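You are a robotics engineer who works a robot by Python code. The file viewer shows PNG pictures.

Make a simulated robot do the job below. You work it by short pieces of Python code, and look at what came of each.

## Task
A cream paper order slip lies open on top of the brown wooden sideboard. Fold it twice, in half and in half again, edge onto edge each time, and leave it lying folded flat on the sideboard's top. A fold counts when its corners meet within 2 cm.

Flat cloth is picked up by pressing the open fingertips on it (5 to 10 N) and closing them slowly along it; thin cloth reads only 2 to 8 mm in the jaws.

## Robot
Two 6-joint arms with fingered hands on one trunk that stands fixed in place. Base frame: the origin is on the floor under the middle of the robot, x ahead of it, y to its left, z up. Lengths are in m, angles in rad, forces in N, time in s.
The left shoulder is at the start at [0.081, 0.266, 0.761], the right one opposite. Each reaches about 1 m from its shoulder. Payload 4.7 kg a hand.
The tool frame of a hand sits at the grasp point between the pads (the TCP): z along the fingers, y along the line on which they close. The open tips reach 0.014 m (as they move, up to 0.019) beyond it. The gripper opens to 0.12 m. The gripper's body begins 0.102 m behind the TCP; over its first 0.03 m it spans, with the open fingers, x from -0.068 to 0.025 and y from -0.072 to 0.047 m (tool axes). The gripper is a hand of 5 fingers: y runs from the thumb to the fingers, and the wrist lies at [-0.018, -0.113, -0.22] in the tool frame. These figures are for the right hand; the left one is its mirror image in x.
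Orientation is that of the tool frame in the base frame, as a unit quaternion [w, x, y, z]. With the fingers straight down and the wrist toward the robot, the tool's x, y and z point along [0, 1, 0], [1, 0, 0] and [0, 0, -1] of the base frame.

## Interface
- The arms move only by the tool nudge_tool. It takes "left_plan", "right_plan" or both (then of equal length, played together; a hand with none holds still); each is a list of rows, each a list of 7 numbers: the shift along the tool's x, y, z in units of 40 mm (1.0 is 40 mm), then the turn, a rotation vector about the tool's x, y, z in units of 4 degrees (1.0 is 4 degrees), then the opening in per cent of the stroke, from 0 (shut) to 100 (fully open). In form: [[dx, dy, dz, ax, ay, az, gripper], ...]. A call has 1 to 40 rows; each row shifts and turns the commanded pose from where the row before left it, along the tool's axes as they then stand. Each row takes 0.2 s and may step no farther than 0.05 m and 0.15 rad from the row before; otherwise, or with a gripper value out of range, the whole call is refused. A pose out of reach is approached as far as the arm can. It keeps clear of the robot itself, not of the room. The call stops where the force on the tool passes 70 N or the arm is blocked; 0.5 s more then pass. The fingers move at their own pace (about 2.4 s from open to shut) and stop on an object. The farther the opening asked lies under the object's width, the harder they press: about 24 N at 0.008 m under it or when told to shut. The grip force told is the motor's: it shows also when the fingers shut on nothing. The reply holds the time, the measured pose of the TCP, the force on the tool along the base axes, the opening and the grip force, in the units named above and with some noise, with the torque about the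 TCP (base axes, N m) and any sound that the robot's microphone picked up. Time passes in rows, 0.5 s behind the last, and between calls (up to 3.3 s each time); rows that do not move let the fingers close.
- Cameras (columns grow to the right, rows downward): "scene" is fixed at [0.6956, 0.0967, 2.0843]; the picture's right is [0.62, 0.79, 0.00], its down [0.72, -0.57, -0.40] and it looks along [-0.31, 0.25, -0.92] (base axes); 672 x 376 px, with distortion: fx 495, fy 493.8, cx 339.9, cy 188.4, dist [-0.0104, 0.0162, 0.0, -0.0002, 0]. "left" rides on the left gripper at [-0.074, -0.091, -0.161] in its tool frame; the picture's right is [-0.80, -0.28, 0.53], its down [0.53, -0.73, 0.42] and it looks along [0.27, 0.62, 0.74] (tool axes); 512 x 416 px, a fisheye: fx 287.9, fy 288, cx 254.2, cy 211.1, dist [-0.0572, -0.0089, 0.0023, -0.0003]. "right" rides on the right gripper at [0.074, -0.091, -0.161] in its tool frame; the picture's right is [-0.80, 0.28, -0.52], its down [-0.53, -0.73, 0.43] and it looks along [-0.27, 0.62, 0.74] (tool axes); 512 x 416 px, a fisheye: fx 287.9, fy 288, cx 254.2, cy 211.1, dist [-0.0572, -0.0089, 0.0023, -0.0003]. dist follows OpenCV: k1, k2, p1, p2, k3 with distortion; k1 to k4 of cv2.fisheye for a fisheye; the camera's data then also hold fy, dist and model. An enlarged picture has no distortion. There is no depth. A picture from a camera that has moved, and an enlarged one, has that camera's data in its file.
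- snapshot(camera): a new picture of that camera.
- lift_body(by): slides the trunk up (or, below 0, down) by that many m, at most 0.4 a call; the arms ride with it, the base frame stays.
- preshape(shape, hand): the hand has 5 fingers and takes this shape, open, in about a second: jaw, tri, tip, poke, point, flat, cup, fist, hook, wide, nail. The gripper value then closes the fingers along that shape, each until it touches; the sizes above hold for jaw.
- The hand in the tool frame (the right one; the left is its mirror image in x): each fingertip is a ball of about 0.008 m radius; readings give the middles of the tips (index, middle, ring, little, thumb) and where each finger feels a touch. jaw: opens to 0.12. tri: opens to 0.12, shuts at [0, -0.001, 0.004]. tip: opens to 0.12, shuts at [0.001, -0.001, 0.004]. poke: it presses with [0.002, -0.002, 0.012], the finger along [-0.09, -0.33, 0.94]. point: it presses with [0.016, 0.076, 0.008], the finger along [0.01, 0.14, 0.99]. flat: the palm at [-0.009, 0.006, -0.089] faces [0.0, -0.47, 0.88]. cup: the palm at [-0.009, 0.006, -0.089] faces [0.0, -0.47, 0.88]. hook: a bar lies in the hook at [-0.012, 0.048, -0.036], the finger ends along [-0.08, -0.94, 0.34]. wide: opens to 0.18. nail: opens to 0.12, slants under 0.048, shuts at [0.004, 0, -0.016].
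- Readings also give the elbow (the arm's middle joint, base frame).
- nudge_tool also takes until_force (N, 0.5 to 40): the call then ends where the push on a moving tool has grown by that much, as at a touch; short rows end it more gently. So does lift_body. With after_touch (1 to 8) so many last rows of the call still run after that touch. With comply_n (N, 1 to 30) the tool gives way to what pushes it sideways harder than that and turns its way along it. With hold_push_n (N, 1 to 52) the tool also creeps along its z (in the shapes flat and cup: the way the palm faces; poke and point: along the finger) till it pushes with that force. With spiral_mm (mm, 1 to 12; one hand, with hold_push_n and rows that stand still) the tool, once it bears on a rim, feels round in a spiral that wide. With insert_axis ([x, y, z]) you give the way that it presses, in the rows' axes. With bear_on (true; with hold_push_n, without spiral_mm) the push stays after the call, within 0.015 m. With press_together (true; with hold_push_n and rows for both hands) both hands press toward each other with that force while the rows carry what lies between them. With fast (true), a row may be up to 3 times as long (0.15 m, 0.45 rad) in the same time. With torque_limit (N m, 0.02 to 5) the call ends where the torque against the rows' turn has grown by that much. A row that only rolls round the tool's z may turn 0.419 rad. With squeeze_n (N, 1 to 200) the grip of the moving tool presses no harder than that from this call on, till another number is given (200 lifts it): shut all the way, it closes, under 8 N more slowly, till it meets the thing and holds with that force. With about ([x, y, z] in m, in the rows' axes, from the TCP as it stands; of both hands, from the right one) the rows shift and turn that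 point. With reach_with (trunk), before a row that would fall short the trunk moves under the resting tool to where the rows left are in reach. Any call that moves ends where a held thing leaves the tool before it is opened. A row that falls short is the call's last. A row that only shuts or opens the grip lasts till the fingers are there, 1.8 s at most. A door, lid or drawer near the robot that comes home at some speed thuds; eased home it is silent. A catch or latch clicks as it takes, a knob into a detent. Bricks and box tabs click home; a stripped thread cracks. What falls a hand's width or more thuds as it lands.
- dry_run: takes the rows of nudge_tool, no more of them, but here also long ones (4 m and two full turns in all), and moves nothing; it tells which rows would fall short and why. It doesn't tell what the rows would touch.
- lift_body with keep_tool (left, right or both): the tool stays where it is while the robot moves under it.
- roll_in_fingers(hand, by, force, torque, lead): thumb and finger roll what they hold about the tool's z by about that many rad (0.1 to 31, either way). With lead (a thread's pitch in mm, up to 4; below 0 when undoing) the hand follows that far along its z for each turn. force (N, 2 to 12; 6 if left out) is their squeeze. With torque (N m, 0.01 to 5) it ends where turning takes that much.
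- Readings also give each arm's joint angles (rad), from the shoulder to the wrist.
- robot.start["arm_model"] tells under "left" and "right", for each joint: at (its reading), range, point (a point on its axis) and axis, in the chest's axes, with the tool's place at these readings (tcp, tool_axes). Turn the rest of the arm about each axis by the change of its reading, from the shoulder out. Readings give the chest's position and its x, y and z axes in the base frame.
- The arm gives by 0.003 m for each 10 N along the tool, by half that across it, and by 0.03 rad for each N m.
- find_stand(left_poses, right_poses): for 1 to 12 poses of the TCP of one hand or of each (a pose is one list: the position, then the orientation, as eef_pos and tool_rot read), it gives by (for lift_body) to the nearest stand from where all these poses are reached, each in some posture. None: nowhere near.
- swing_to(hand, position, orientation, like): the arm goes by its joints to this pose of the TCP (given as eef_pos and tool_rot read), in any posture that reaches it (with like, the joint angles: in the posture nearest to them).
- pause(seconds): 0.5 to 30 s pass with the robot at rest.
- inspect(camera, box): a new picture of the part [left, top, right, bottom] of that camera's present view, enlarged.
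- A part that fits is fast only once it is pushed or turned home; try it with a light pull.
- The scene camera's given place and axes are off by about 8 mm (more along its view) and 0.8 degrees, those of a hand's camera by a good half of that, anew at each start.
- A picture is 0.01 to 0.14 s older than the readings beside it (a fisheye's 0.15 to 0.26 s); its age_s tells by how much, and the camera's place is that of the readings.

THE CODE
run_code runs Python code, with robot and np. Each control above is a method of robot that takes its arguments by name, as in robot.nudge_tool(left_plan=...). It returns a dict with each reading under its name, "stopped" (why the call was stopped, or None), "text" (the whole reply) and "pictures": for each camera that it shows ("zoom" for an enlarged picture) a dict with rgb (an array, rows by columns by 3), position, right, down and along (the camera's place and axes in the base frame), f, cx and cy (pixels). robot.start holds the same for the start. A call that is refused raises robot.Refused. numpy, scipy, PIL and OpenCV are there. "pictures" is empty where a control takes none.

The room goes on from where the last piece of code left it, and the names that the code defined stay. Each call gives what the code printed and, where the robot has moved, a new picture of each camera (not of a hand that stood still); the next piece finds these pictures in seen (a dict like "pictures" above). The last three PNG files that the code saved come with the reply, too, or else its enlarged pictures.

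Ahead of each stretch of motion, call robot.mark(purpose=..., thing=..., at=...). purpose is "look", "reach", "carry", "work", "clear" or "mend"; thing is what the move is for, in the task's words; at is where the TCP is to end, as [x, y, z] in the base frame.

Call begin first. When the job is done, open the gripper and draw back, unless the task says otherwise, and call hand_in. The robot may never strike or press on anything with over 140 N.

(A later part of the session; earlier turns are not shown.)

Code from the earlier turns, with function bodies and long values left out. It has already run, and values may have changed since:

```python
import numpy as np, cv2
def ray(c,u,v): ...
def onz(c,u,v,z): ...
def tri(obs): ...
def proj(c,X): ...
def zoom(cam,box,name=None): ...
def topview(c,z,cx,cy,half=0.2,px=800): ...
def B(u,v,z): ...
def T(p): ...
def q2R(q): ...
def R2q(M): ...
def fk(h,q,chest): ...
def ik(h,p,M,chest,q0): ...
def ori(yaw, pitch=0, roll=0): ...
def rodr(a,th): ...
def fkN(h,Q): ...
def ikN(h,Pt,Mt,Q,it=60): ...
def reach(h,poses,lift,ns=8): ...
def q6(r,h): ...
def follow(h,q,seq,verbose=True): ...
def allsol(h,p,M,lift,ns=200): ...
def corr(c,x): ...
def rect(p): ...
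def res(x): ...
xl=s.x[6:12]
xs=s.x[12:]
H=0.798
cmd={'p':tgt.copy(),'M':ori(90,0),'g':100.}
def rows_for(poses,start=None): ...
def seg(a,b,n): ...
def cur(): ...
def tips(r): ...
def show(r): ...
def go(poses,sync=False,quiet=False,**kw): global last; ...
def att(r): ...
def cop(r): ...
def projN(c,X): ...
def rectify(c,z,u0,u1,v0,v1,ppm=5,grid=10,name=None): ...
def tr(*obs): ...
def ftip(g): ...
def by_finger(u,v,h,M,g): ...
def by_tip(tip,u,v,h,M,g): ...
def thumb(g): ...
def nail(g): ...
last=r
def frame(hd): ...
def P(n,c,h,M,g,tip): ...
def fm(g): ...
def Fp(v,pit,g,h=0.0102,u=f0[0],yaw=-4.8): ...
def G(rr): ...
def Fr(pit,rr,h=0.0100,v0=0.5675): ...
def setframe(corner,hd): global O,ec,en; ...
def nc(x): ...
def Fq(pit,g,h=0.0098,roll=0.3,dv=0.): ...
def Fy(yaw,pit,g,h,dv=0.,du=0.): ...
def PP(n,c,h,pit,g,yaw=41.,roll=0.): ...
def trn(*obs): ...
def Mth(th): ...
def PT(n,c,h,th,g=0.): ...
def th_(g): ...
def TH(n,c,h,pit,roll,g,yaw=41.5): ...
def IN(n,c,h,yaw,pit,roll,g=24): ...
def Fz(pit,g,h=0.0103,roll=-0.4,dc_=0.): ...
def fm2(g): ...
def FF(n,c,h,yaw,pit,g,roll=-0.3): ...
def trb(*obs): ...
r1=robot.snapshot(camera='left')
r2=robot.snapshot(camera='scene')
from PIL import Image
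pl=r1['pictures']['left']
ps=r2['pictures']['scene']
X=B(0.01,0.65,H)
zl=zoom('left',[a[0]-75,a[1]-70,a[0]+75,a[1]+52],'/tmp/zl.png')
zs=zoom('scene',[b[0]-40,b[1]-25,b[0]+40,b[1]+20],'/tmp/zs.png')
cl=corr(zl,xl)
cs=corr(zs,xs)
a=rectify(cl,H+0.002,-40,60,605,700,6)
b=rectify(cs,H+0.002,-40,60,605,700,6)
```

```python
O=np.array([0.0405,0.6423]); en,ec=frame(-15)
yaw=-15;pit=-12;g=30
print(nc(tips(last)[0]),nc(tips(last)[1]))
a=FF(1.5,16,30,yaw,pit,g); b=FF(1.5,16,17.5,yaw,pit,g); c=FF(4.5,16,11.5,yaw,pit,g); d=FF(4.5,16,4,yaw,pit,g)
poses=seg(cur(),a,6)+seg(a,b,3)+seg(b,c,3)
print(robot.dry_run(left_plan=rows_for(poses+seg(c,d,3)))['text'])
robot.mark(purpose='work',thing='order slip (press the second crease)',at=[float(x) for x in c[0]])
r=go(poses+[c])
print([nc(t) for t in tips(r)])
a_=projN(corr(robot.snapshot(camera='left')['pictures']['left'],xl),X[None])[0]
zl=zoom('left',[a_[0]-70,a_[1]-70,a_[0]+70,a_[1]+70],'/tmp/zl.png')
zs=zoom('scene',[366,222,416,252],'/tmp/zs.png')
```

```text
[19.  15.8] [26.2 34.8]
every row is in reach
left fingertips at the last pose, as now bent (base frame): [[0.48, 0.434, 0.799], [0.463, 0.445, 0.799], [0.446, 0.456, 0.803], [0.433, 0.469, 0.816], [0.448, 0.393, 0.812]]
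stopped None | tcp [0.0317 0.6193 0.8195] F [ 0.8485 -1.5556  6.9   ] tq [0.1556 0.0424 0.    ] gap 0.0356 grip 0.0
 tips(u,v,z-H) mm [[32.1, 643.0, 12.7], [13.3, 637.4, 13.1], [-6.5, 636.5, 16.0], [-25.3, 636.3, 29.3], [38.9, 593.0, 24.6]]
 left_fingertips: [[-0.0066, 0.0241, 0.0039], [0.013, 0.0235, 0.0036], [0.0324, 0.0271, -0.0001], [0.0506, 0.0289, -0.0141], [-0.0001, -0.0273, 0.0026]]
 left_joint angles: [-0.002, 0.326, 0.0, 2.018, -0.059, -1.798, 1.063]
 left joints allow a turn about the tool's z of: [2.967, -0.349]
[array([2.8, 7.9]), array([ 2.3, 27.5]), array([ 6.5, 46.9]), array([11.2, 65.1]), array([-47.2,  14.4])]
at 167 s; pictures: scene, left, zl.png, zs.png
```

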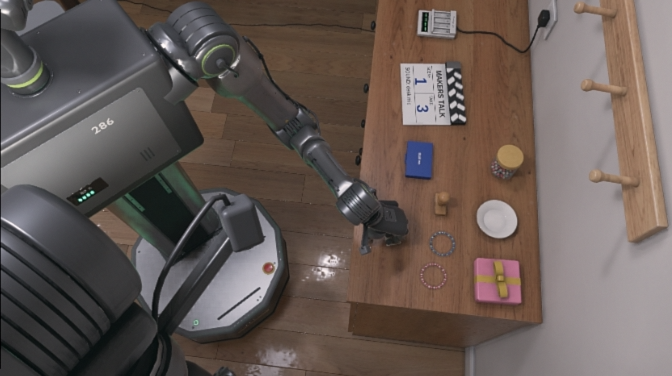

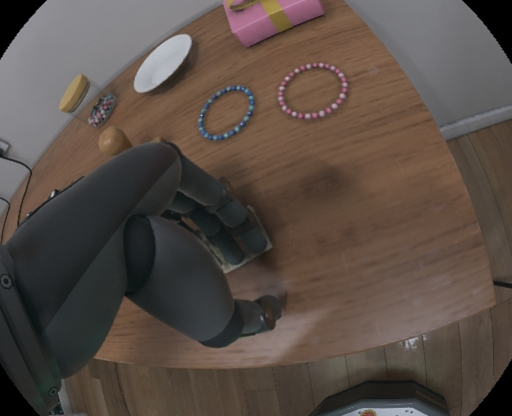

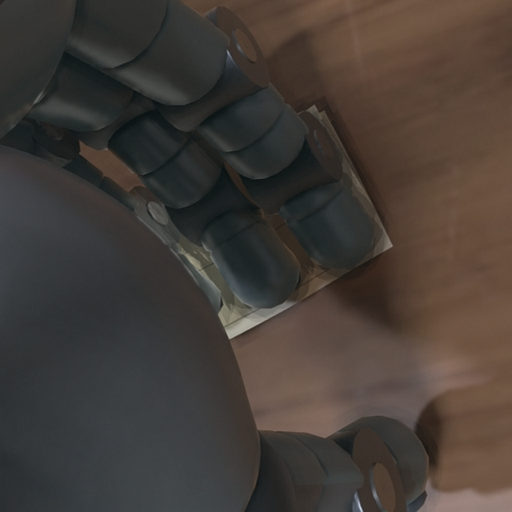

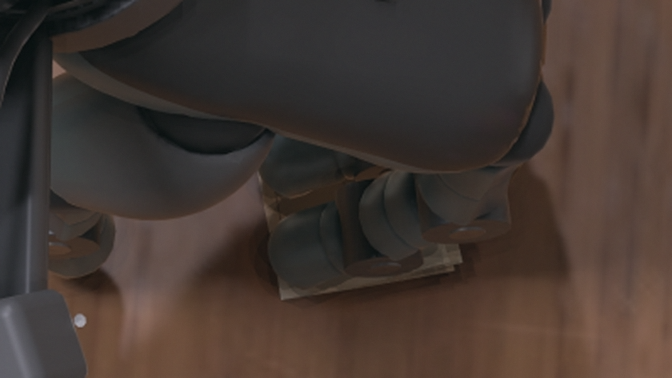

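```python
def both(z=0.002,box=(-40,60,605,700),name='/tmp/r.png',r=None):
    global zl,zs
    pl=robot.snapshot(camera='left')['pictures']['left']
    Xc=B((box[0]+box[1])/2000,(box[2]+box[3])/2000,H)
    a_=projN(corr(pl,xl),Xc[None])[0]
    zl=zoom('left',[a_[0]-62,a_[1]-62,a_[0]+62,a_[1]+62],'/tmp/zl.png')
    zs=zoom('scene',[366,218,422,250],'/tmp/zs.png')
    ims=[rectify(corr(c_,x_),H+z,*box,6) for c_,x_ in ((zl,xl),(zs,xs))]
    for im in ims:
        for t in tips(r or last):
            cv2.circle(im,(int((t[0]*1000-box[0])*6),int((box[3]-t[1]*1000)*6)),4,(0,255,0),1)
    Image.fromarray(np.hstack(ims)).save(name)
both()
```

```text
at 167 s; pictures: zl.png, zs.png, r.png
```

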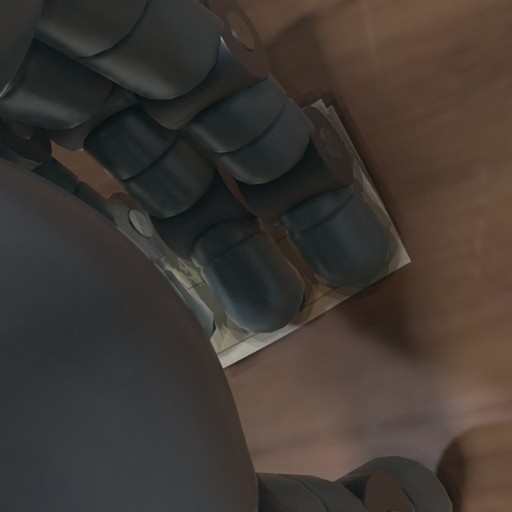

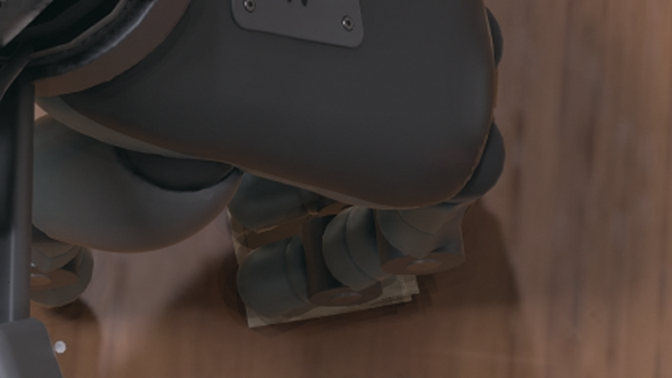

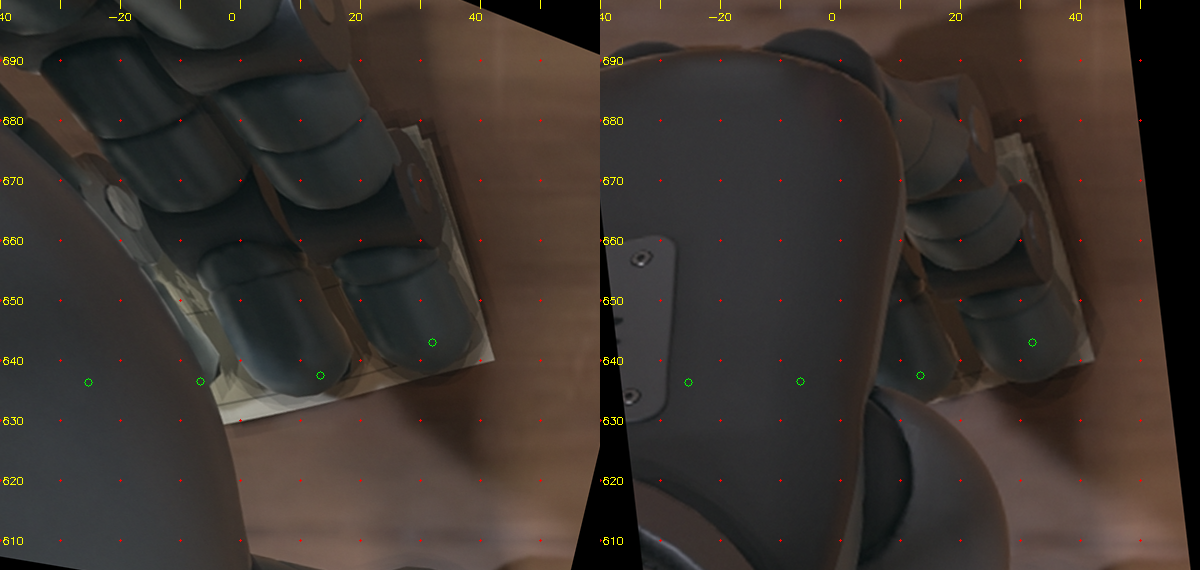

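```python
robot.mark(purpose='work',thing='order slip (press the second crease)',at=[float(x) for x in cmd['p']])
r=go([cur()]*5,hold_push_n=15)
print([nc(t) for t in tips(r)])
both(name='/tmp/r0.png')
O=np.array([0.0423,0.640]); en,ec=frame(-14)
a=FF(3,17,17,yaw,pit,g); b=FF(3,26,26,yaw,pit,g)
robot.mark(purpose='work',thing='order slip (press the second crease)',at=[float(x) for x in b[0]])
r=go(seg(cur(),a,2)+seg(a,b,3))
print([nc(t) for t in tips(r)])
both()
```

```text
stopped None | tcp [0.0322 0.6202 0.8184] F [ 0.2121 -2.7577 17.1   ] tq [0.3394 0.099  0.    ] gap 0.0372 grip 0.0
 tips(u,v,z-H) mm [[32.8, 645.3, 11.3], [12.9, 640.2, 11.4], [-6.0, 637.5, 15.0], [-24.8, 637.2, 28.3], [39.3, 593.9, 23.3]]
 left_mean force: [-0.85, -1.15, 14.28]
 left_fingertips: [[-0.007, 0.0254, 0.0042], [0.0135, 0.0256, 0.0039], [0.0324, 0.0271, -0.0001], [0.0506, 0.0289, -0.0141], [-0.0001, -0.0273, 0.0026]]
 left_joint angles: [-0.005, 0.319, 0.0, 2.016, -0.072, -1.787, 1.059]
 left joints allow a turn about the tool's z of: [2.967, -0.349]
[array([4.9, 6.7]), array([ 5.1, 27.2]), array([ 7.4, 46.1]), array([12. , 64.4]), array([-46.5,  13.7])]
stopped None | tcp [0.0259 0.6121 0.8271] F [0.1414 0.7071 0.5   ] tq [-0.     -0.0141 -0.01  ] gap 0.0373 grip 0.0
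 tips(u,v,z-H) mm [[26.1, 639.1, 18.4], [6.5, 632.5, 17.3], [-12.3, 629.3, 23.4], [-31.1, 629.1, 36.7], [33.5, 584.7, 32.4]]
 left_fingertips: [[-0.0072, 0.0278, 0.0049], [0.0134, 0.0267, 0.0062], [0.0324, 0.0271, -0.0001], [0.0506, 0.0289, -0.0141], [-0.0003, -0.0285, 0.0029]]
 left_joint angles: [-0.017, 0.333, 0.0, 2.061, -0.049, -1.829, 1.066]
 left joints allow a turn about the tool's z of: [2.967, -0.175]
[array([ 3.1, 16. ]), array([ 1.4, 36.5]), array([ 2.8, 55.6]), array([ 7.2, 73.8]), array([-51.6,  21.9])]
at 170 s; pictures: scene, left, zl.png, zs.png, r.png
```

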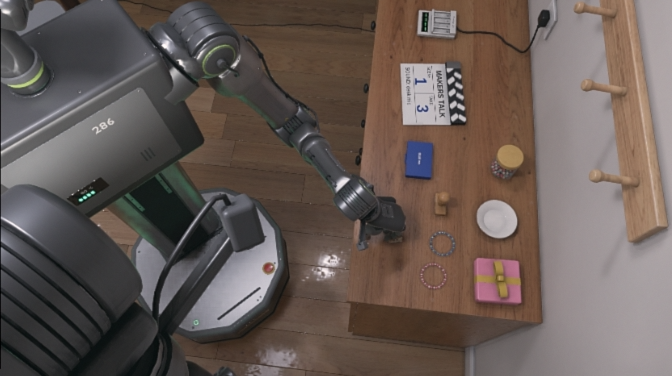

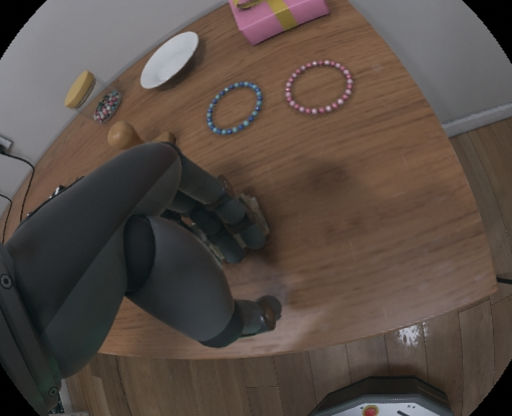

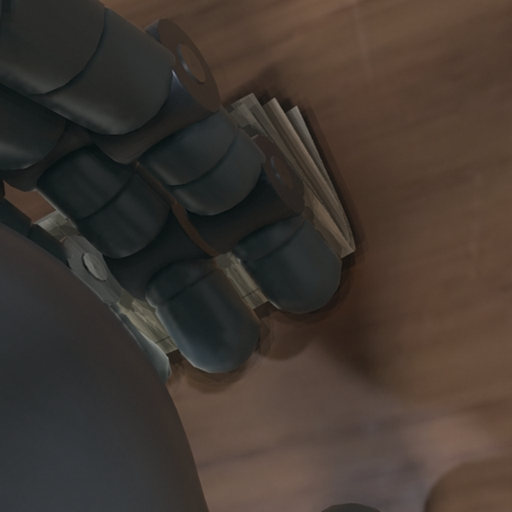

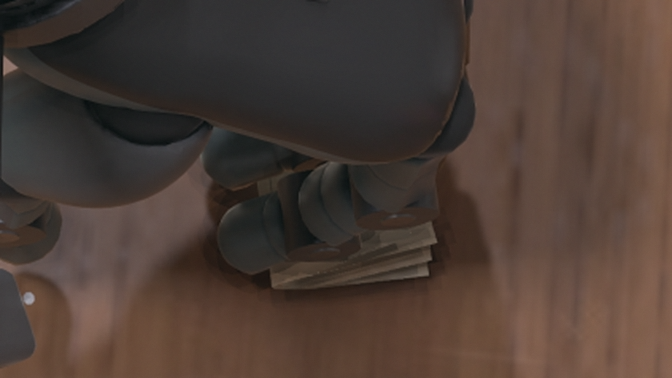

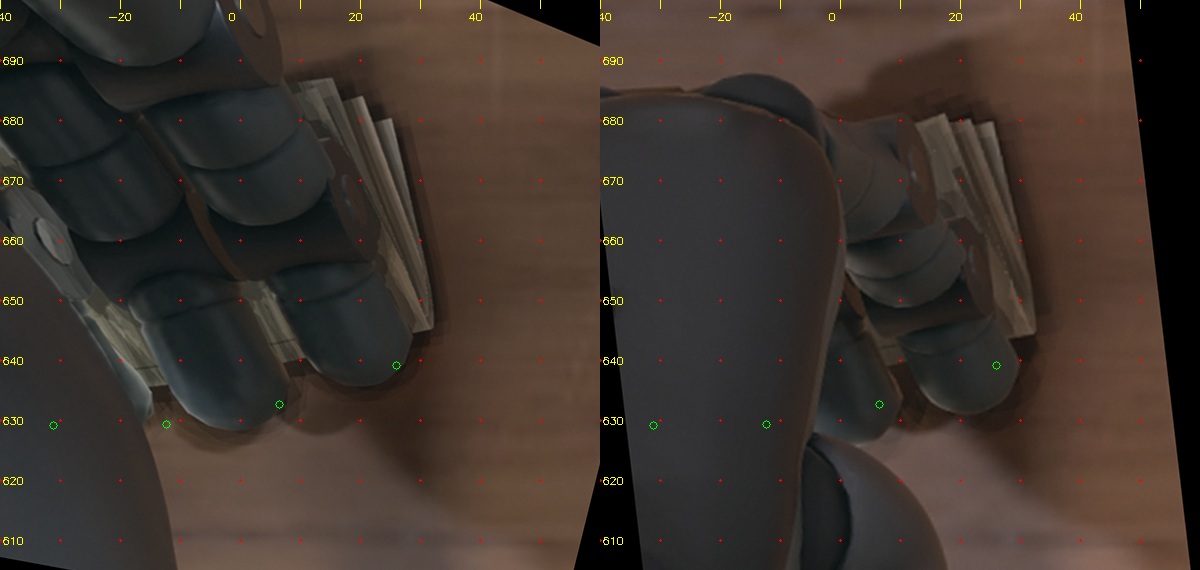

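```python
def resync():
    cmd['p']=np.array(last['left_eef_pos'])
resync()
O=np.array([0.0325,0.644]); en,ec=frame(-14)
a=FF(-4,17.5,32,yaw,pit,g); b=FF(-4,23,40,yaw,pit,g)
robot.mark(purpose='work',thing='order slip (press the second crease)',at=[float(x) for x in b[0]])
r=go(seg(cur(),a,3)+seg(a,b,2))
print([nc(t) for t in tips(r)])
both()
```

```text
stopped None | tcp [0.0197 0.6127 0.8472] F [ 0.495  -1.4849  0.    ] tq [0.0283 0.0141 0.    ] gap 0.037 grip 0.1
 tips(u,v,z-H) mm [[20.5, 638.7, 38.4], [0.4, 633.1, 37.4], [-18.4, 629.9, 43.5], [-37.2, 629.8, 56.8], [27.4, 585.3, 52.5]]
 left_fingertips: [[-0.0075, 0.0266, 0.0052], [0.0134, 0.0267, 0.0062], [0.0324, 0.0271, -0.0001], [0.0506, 0.0289, -0.0141], [-0.0003, -0.0285, 0.0029]]
 left_joint angles: [-0.009, 0.367, 0.0, 2.112, -0.016, -1.888, 1.08]
 left joints allow a turn about the tool's z of: [2.967, -0.175]
[array([-2.3, 12.9]), array([-2.8, 33.8]), array([-1.4, 52.8]), array([ 3.1, 71.1]), array([-55.7,  19.2])]
at 172 s; pictures: scene, left, zl.png, zs.png, r.png
```

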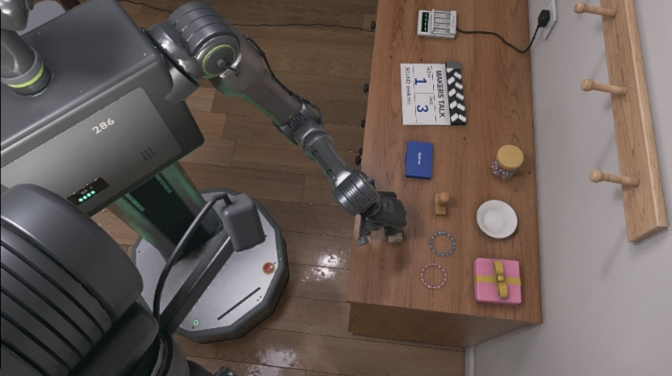

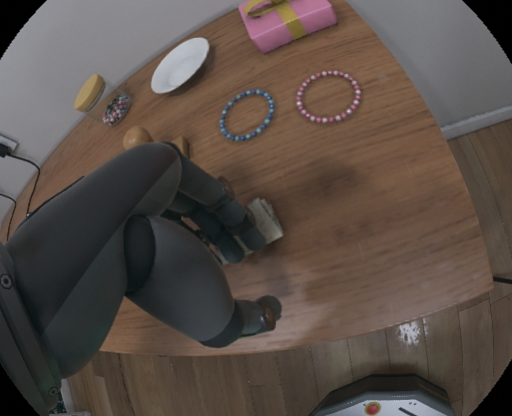

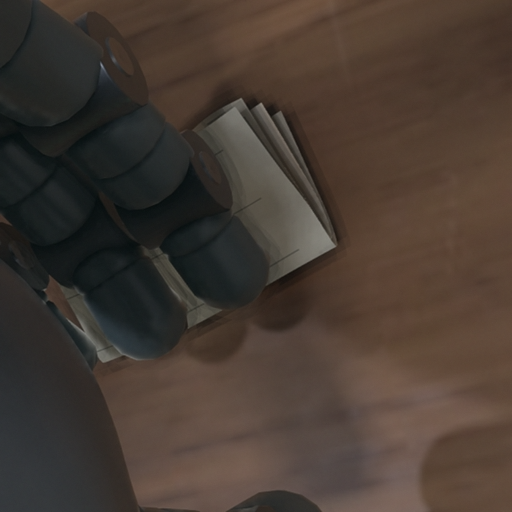

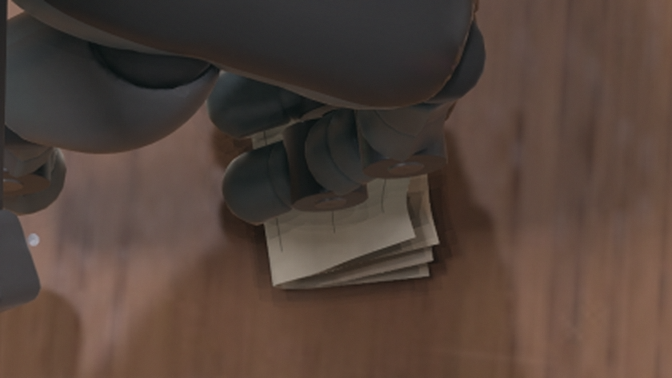

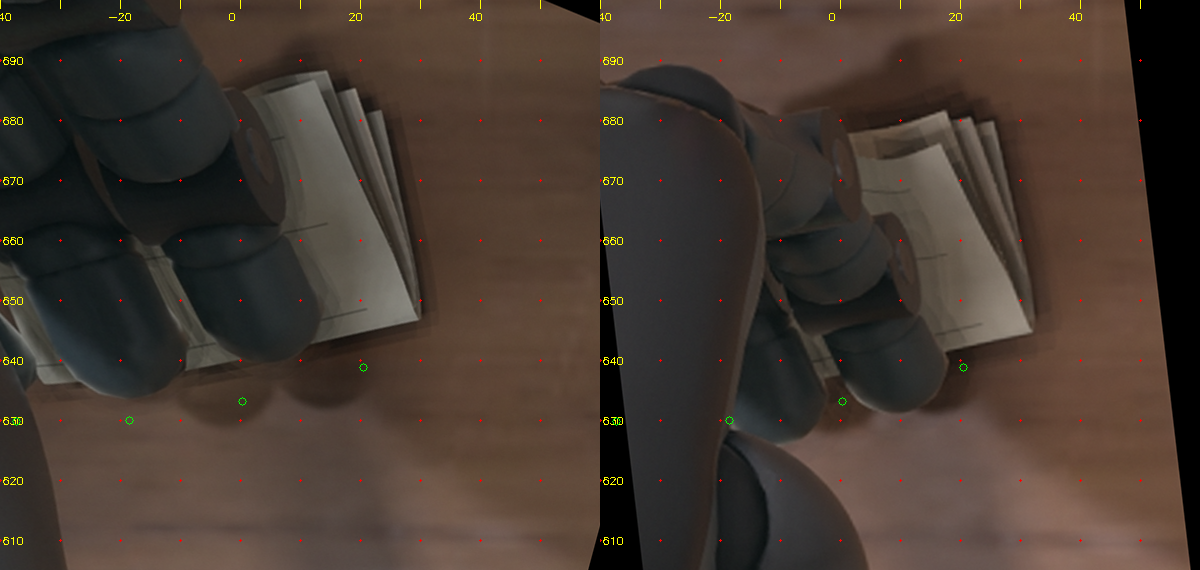

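```python
cl=corr(zl,xl); cs=corr(zs,xs)
for nm,pa,pb in [('crease',(336,245),(273,287)),('bottom',(281,111),(429,276)),('2nd',(261,102),(432,261)),('3rd',(241,98),(438,244)),('top',(235,107),(415,237))]:
    print(nm,trb((cl,*pa),(cs,*pb)) if False else None, end=' ')
    try: print(trb((cl,pa),(cs,pb)))
    except Exception as e: print(trb((cl,*pa),(cs,*pb)))
```

```text
crease None (array([ 34.2, 644.1,  11.8]), np.float64(1.1))
bottom None (array([ 26.1, 679.5,   6.5]), np.float64(0.9))
2nd None (array([ 25.4, 679. ,  15.7]), np.float64(0.9))
3rd None (array([ 22.6, 679.7,  19.8]), np.float64(0.9))
top None (array([ 24.8, 673.5,  29.7]), np.float64(0.8))
at 172 s; pictures: none, as the robot has not moved
```

```python
resync()
O=np.array([0.032,0.6445]); en,ec=frame(-11.5)
yaw=-11.5
mid=np.array([0.013,0.0262,0.0042])
def MD(n,c,h,roll,pit=-12,yaw_=None): return P(n/1000,c/1000,h/1000,ori(yaw if yaw_ is None else yaw_,pit,roll),30.0,mid)
a=MD(1.5,35,20,0); b=MD(3.5,35,12,0); c=MD(3.5,35,4.5,0); d=MD(3.2,37,4.5,-13); e=MD(2,37,36,-13)
poses=seg(cur(),a,3)+seg(a,b,3)+seg(b,c,2)+[c]*2+seg(c,d,4)+[d]*2
print(robot.dry_run(left_plan=rows_for(poses))['text'])
robot.mark(purpose='work',thing='order slip (press the second crease)',at=[float(x) for x in d[0]])
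r=go(poses)
print([nc(t) for t in tips(r)], cop(r))
both()
```

```text
every row is in reach
left fingertips at the last pose, as now bent (base frame): [[0.467, 0.447, 0.806], [0.45, 0.457, 0.802], [0.433, 0.468, 0.802], [0.418, 0.483, 0.811], [0.431, 0.406, 0.818]]
stopped None | tcp [0.0105 0.6211 0.8209] F [-0.0707 -0.0707 14.2   ] tq [0.2828 0.3818 0.03  ] gap 0.0361 grip 0.0
 tips(u,v,z-H) mm [[13.0, 648.8, 14.4], [-5.5, 641.6, 11.0], [-25.2, 637.9, 10.5], [-46.6, 638.9, 20.2], [17.1, 593.3, 25.7]]
 left_mean force: [0.32, 0.21, 14.47]
 left_fingertips: [[-0.0071, 0.0278, 0.0048], [0.0129, 0.0252, 0.0045], [0.0325, 0.0256, 0.0007], [0.0506, 0.0289, -0.0141], [-0.0003, -0.0285, 0.0029]]
 left_touch: [-, [0.0182, 0.0222, 0.0143], [0.0369, 0.0243, 0.0095], -, -]
 left_joint angles: [-0.147, 0.449, 0.0, 2.087, 0.127, -1.539, 1.211]
 left joints allow a turn about the tool's z of: [3.316, -0.698]
[array([ 8. , 17.8]), array([ 4.6, 37.4]), array([ 4.9, 57.3]), array([10.2, 78.2]), array([-47.2,  24.8])] [-0.0265  0.0192]
at 176 s; pictures: scene, left, zl.png, zs.png, r.png
```

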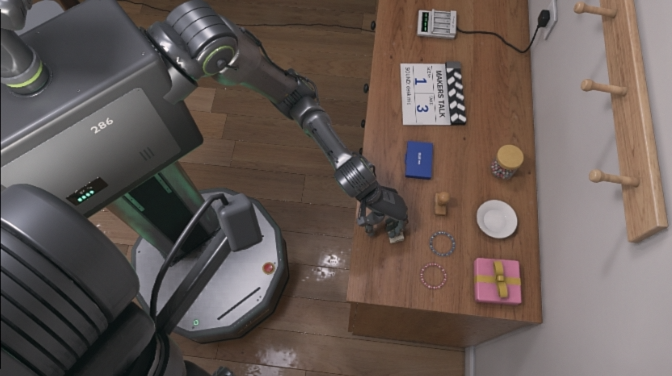

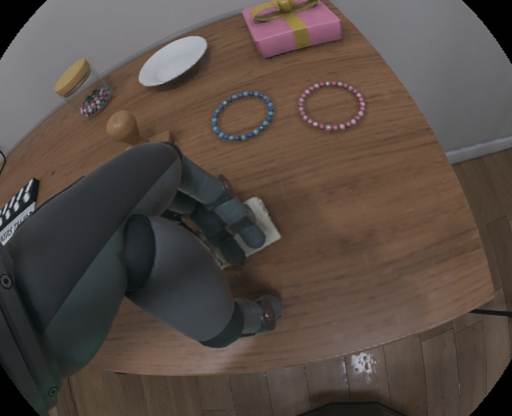

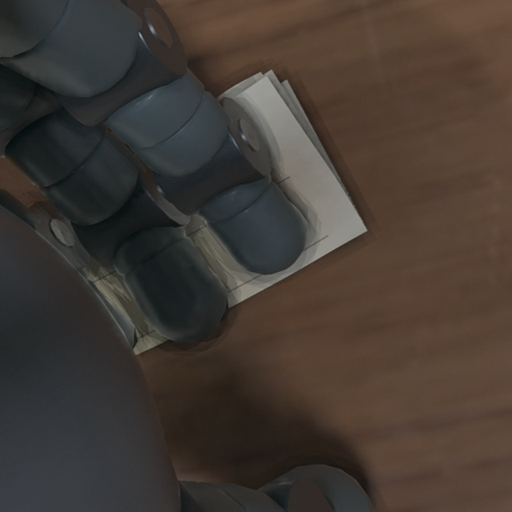

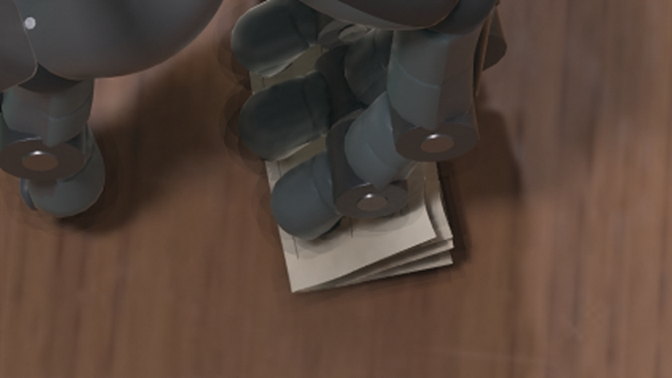

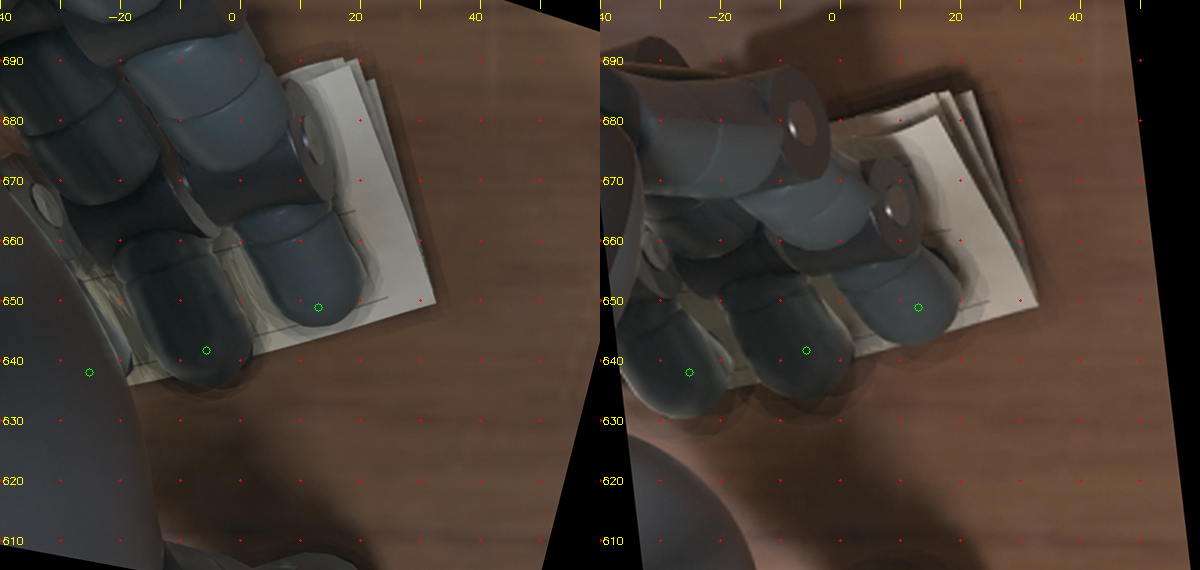

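```python
e=MD(2,37,30,-11)
O=np.array([0.0328,0.6493]); en,ec=frame(-15); yaw=-15
f=MD(-1,27,42,-4)
robot.mark(purpose='work',thing='order slip (press the second crease)',at=[float(x) for x in f[0]])
r=go(seg(cur(),e,4)+seg(e,f,3))
print([nc(t) for t in tips(r)])
both()
```

```text
stopped None | tcp [0.0257 0.6227 0.8489] F [0.     0.4243 0.4   ] tq [ 0.0071 -0.0071  0.    ] gap 0.038 grip 0.1
 tips(u,v,z-H) mm [[27.4, 649.0, 41.6], [5.8, 643.3, 38.9], [-13.3, 639.6, 43.0], [-31.9, 638.7, 55.2], [33.6, 595.3, 54.1]]
 left_fingertips: [[-0.0082, 0.0264, 0.0044], [0.0143, 0.0271, 0.0055], [0.0334, 0.0276, -0.0001], [0.0506, 0.0289, -0.0141], [-0.0003, -0.0285, 0.0029]]
 left_joint angles: [-0.017, 0.4, 0.0, 2.114, 0.04, -1.833, 1.148]
 left joints allow a turn about the tool's z of: [3.142, -0.175]
[array([1.1, 5.3]), array([ 1.2, 27.6]), array([ 2.6, 47.1]), array([ 6.5, 65.2]), array([-52.4,  13.2])]
at 178 s; pictures: scene, left, zl.png, zs.png, r.png
```

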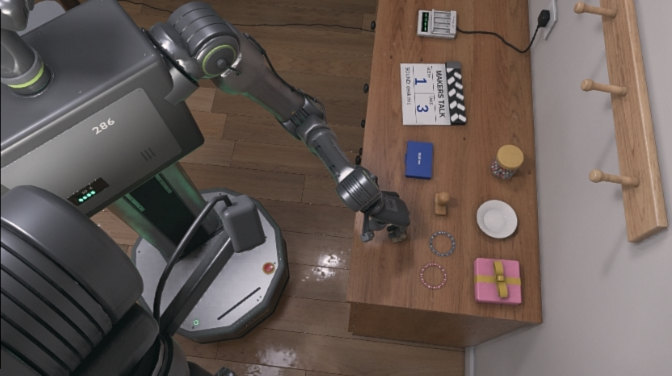

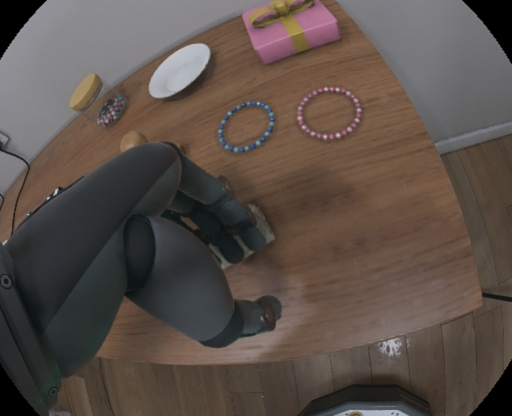

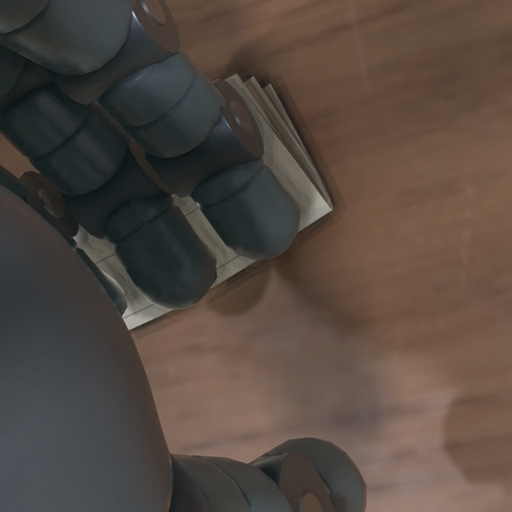

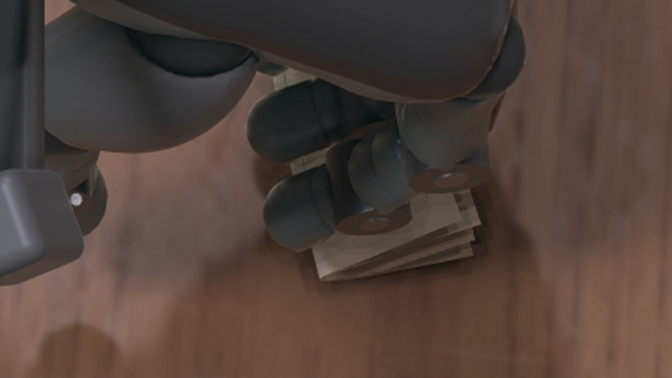

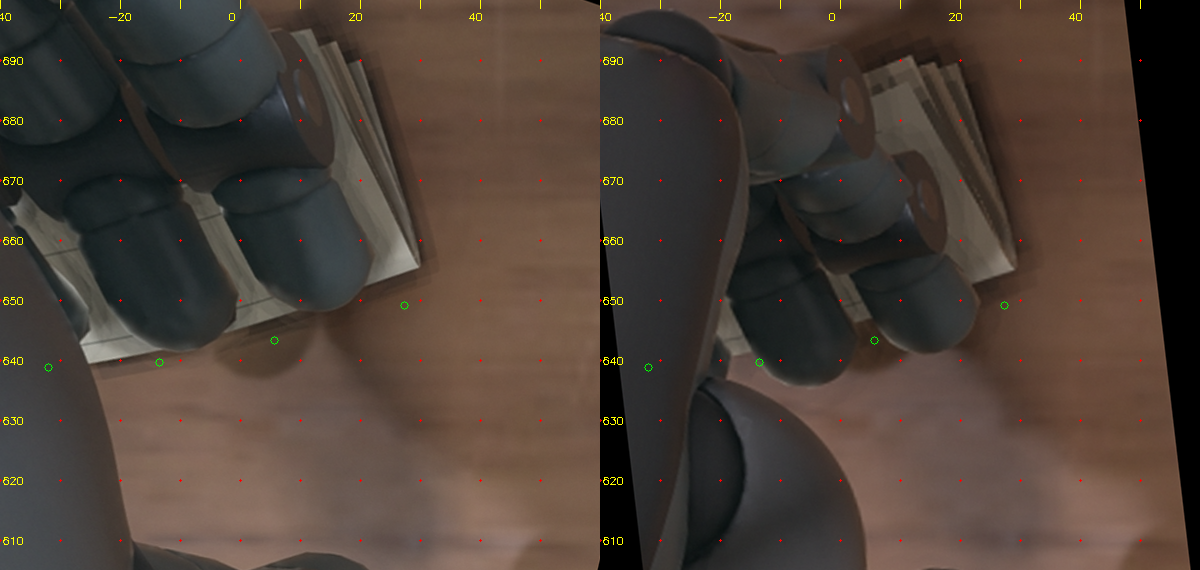

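```python
resync()
O=np.array([0.0295,0.6553]); en,ec=frame(-16); yaw=-16
idx=np.array([-0.0072,0.0262,0.0044])
def ID(n,c,h,roll,pit=-12): return P(n/1000,c/1000,h/1000,ori(yaw,pit,roll),30.0,idx)
a=ID(1,3.5,21,7); b=ID(3,3.5,13,7); c=ID(3,3.5,9,7)
poses=seg(cur(),a,4)+seg(a,b,3)+seg(b,c,2)
print(robot.dry_run(left_plan=rows_for(poses))['text'])
robot.mark(purpose='work',thing='order slip (press the second crease)',at=[float(x) for x in c[0]])
r=go(poses)
print([nc(t) for t in tips(r)], cop(r))
both()
```

```text
every row is in reach
left fingertips at the last pose, as now bent (base frame): [[0.481, 0.446, 0.809], [0.463, 0.457, 0.81], [0.449, 0.468, 0.817], [0.437, 0.48, 0.833], [0.45, 0.403, 0.822]]
stopped None | tcp [0.0254 0.6302 0.8207] F [-0.7071  0.7071  2.8   ] tq [ 0.0919 -0.0354  0.02  ] gap 0.038 grip 0.0
 tips(u,v,z-H) mm [[25.3, 654.1, 13.1], [4.1, 650.9, 13.3], [-13.1, 647.6, 20.6], [-30.2, 648.1, 36.2], [33.2, 602.8, 25.8]]
 left_fingertips: [[-0.007, 0.0245, 0.0038], [0.0143, 0.0271, 0.0055], [0.0324, 0.0271, 0.0002], [0.0506, 0.0289, -0.0141], [-0.0003, -0.0285, 0.0029]]
 left_touch: [[-0.0123, 0.0255, 0.014], -, -, -, -]
 left_joint angles: [0.056, 0.321, 0.0, 1.96, -0.117, -1.888, 0.99]
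 left joints allow a turn about the tool's z of: [2.967, -0.175]
[array([0. , 4.3]), array([ 2.8, 25.7]), array([ 4.3, 43. ]), array([ 9.5, 59.4]), array([-51.4,  10.9])] [0.0162 0.0293]
at 180 s; pictures: scene, left, zl.png, zs.png, r.png
```

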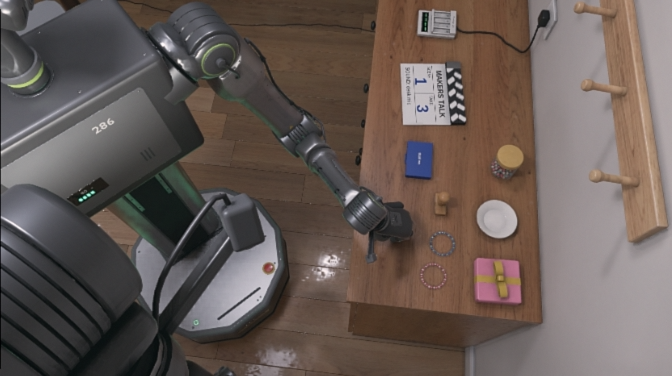

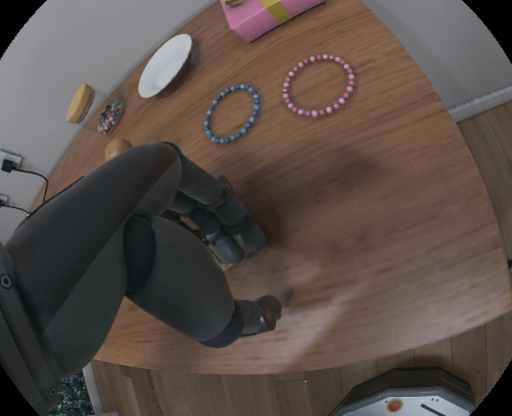

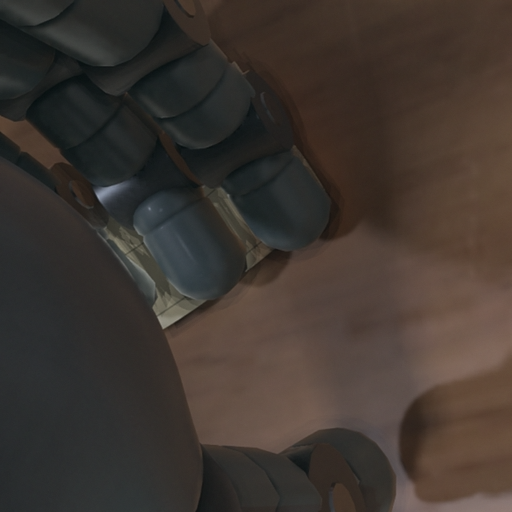

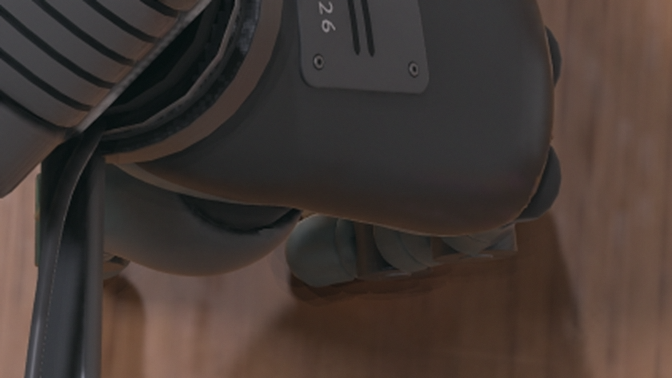

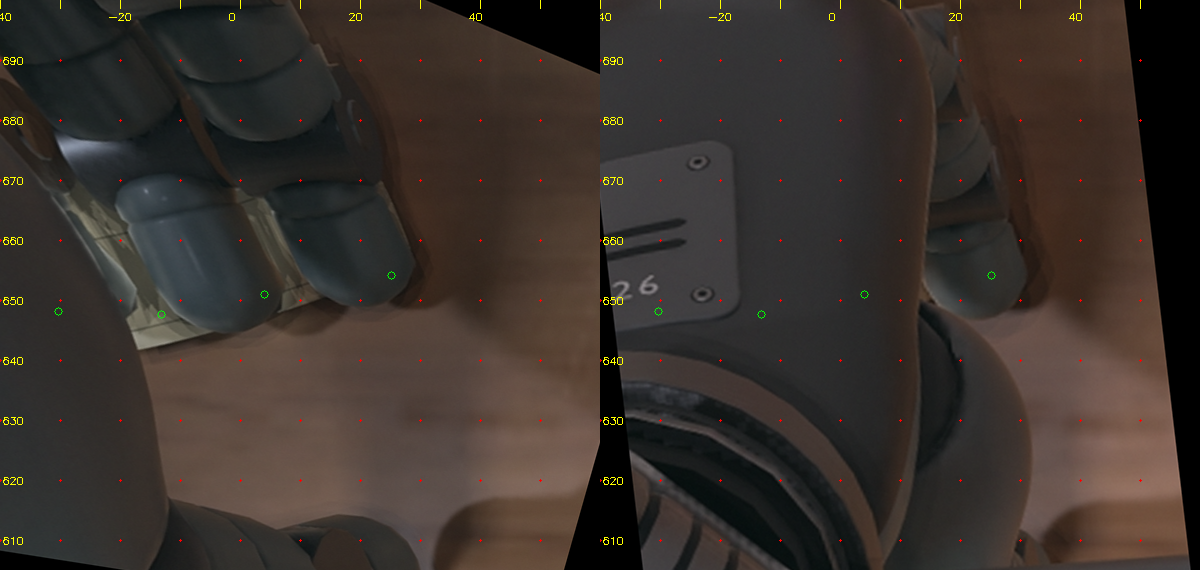

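```python
c=cur(); d=ID(5,4,9,5,-21); e=ID(5,5,12,-5,-21)
robot.mark(purpose='work',thing='order slip (press the second crease)',at=[float(x) for x in e[0]])
r=go([c]*4+seg(c,d,4)+[d]*2+seg(d,e,4)+[e]*2,hold_push_n=24)
print([nc(t) for t in tips(r)], cop(r))
both(name='/tmp/r0.png')
p,M,g=cur(); up=(p+[0,0,0.045],M,g)
r=go(seg(cur(),up,5)); resync()
print([nc(t) for t in tips(r)])
both()
```

```text
stopped None | tcp [0.0214 0.6318 0.8221] F [-1.6971 -1.9799 26.2   ] tq [ 0.4738  0.3323 -0.04  ] gap 0.0366 grip 0.1
 tips(u,v,z-H) mm [[23.1, 656.1, 11.6], [3.6, 650.9, 11.2], [-15.6, 646.0, 13.3], [-36.5, 647.3, 23.3], [29.4, 605.2, 31.1]]
 left_mean force: [-1.53, 0.53, 25.17]
 left_fingertips: [[-0.0077, 0.0258, 0.0046], [0.0124, 0.0262, 0.0032], [0.0319, 0.0259, -0.0007], [0.0506, 0.0289, -0.0141], [-0.0003, -0.0285, 0.0029]]
 left_touch: [[-0.0019, 0.0272, 0.0138], -, -, -, -]
 left_joint angles: [-0.009, 0.485, 0.0, 1.977, 0.253, -1.745, 1.225]
 left joints allow a turn about the tool's z of: [2.967, -0.349]
[array([2.5, 6. ]), array([ 2.9, 26.1]), array([ 3.5, 45.9]), array([10.5, 65.6]), array([-48.1,  13.9])] [-0.0124  0.0192]
stopped None | tcp [0.0216 0.6298 0.8564] F [-1.4142  0.      0.1   ] tq [-0.0141  0.0283 -0.03  ] gap 0.0377 grip 0.0
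 tips(u,v,z-H) mm [[22.1, 653.7, 46.0], [3.1, 648.4, 43.1], [-16.6, 643.9, 45.5], [-36.5, 644.8, 57.2], [29.8, 603.5, 66.0]]
 left_fingertips: [[-0.0069, 0.0257, 0.0039], [0.013, 0.027, 0.0049], [0.0329, 0.0272, 0.0006], [0.0506, 0.0289, -0.0141], [-0.0003, -0.0285, 0.0029]]
 left_joint angles: [0.017, 0.541, 0.0, 2.051, 0.333, -1.85, 1.286]
 left joints allow a turn about the tool's z of: [2.967, -0.175]
[array([0.5, 7.5]), array([ 0.7, 27.3]), array([ 1.8, 47.5]), array([ 8.1, 66.3]), array([-49.9,  14. ])]
at 185 s; pictures: scene, left, zl.png, zs.png, r.png
```

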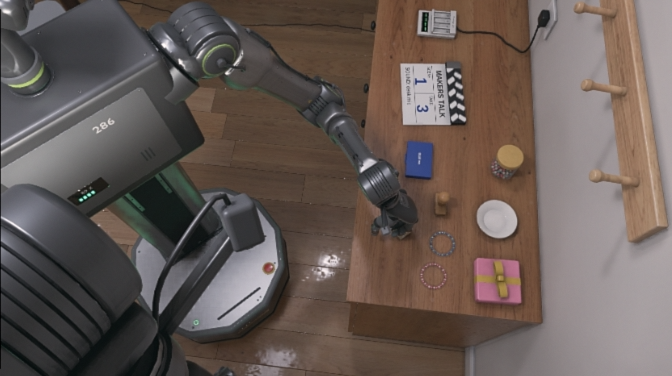

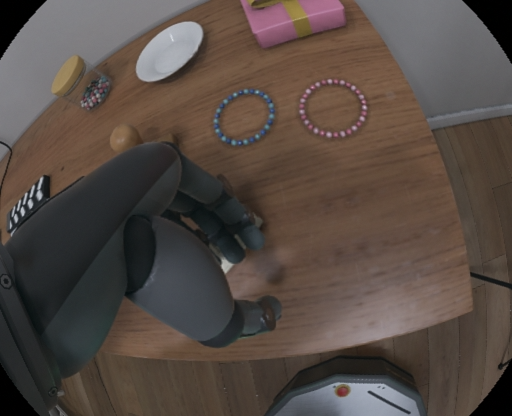

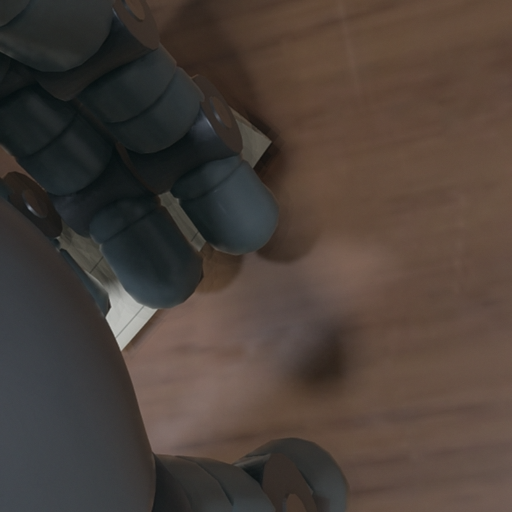

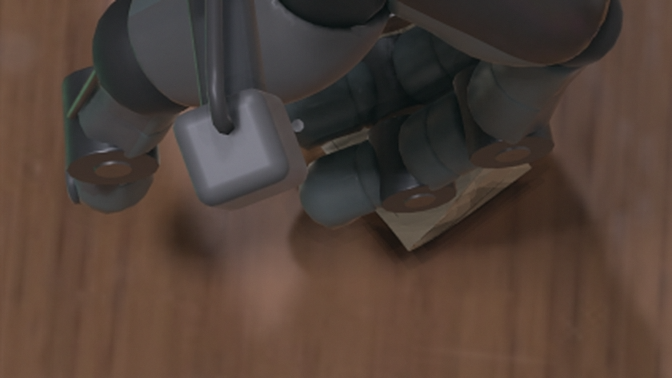

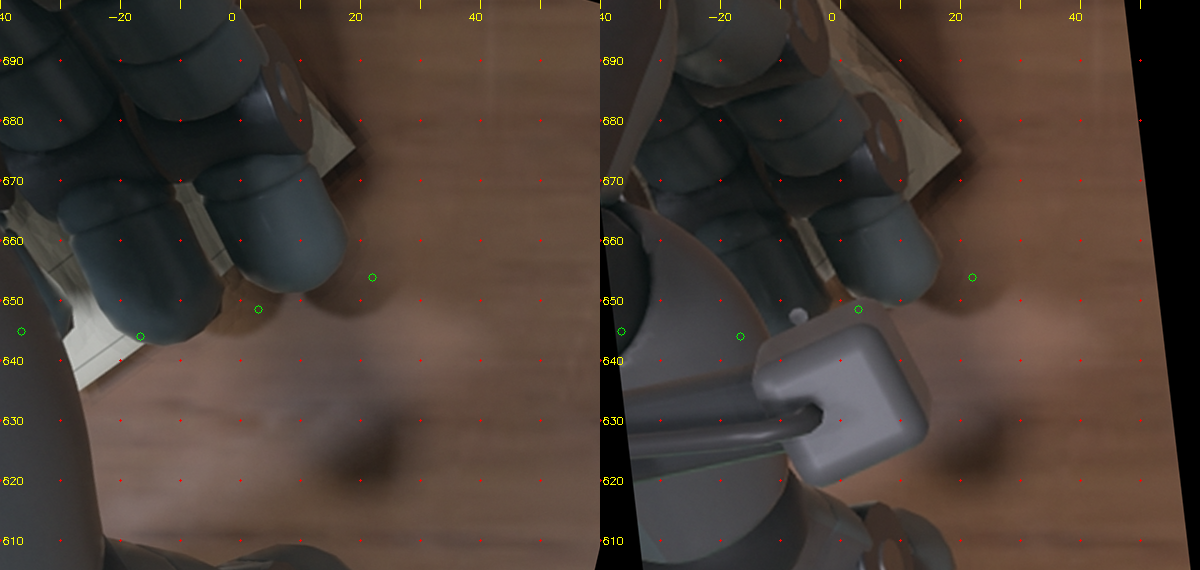

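View /tmp/r0.png

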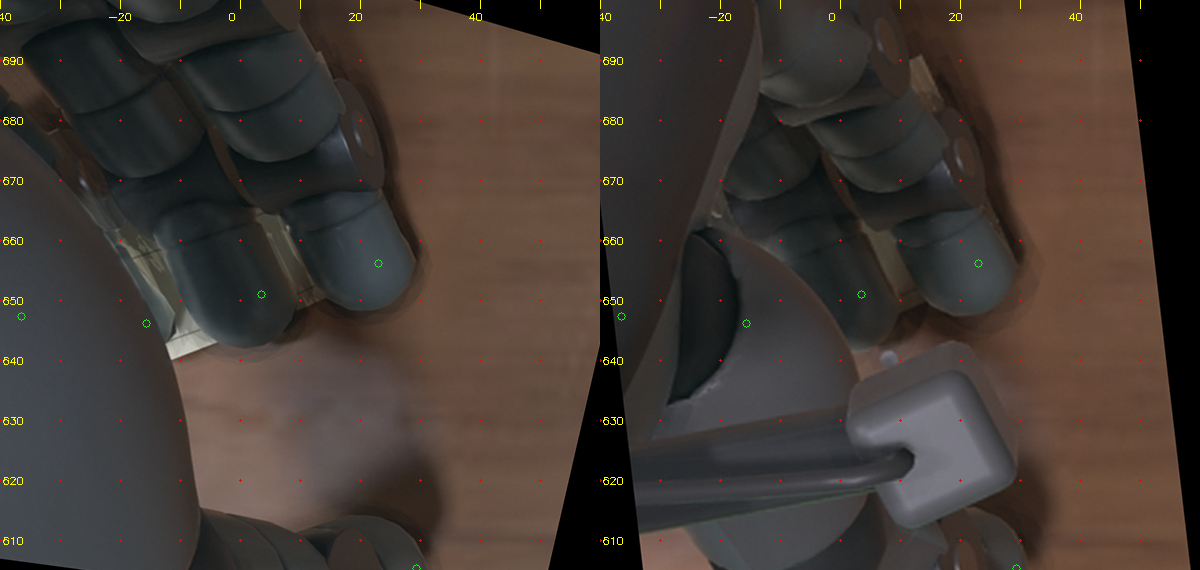

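```python
z1=zoom('scene',[388,224,416,242],'/tmp/a.png')
z2=zoom('left',[195,175,285,285],'/tmp/b.png')
```

```text
at 185 s; pictures: a.png, b.png
```

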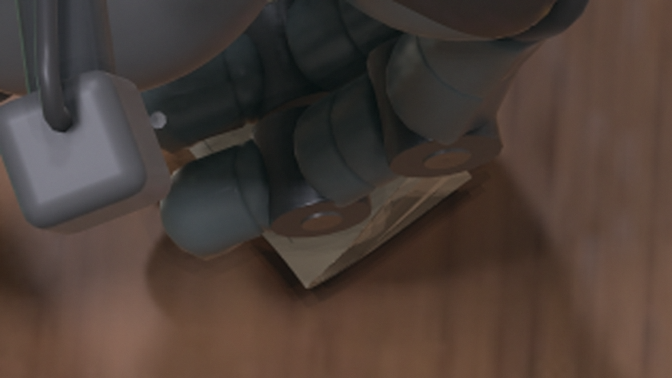

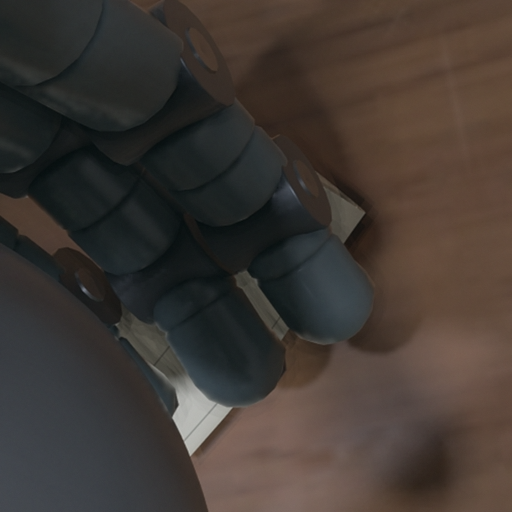

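```python
a=(B(0.012,0.592,H+0.085),ori(-12,-6,0),30.0)
robot.mark(purpose='clear',thing='order slip',at=[float(x) for x in a[0]])
r=go(seg(cur(),a,6)); 
both(box=(-60,40,620,715))
z1=zoom('scene',[382,218,418,244],'/tmp/zs.png')
```

```text
stopped None | tcp [0.0118 0.5912 0.8845] F [-0.3536 -0.495   0.4   ] tq [-0.0141 -0.0424 -0.04  ] gap 0.0374 grip 0.0
 tips(u,v,z-H) mm [[13.3, 617.9, 78.5], [-6.3, 614.3, 78.7], [-25.9, 610.9, 83.1], [-43.8, 610.6, 97.6], [17.3, 564.5, 86.6]]
 left_fingertips: [[-0.0069, 0.0266, 0.0051], [0.013, 0.027, 0.0049], [0.0329, 0.0272, 0.0006], [0.0506, 0.0289, -0.0141], [0.0, -0.0271, 0.0029]]
 left_joint angles: [-0.045, 0.305, 0.0, 2.274, -0.164, -1.939, 0.955]
 left joints allow a turn about the tool's z of: [2.967, 0.0]
at 187 s; pictures: scene, left, zl.png, r.png, zs.png
```

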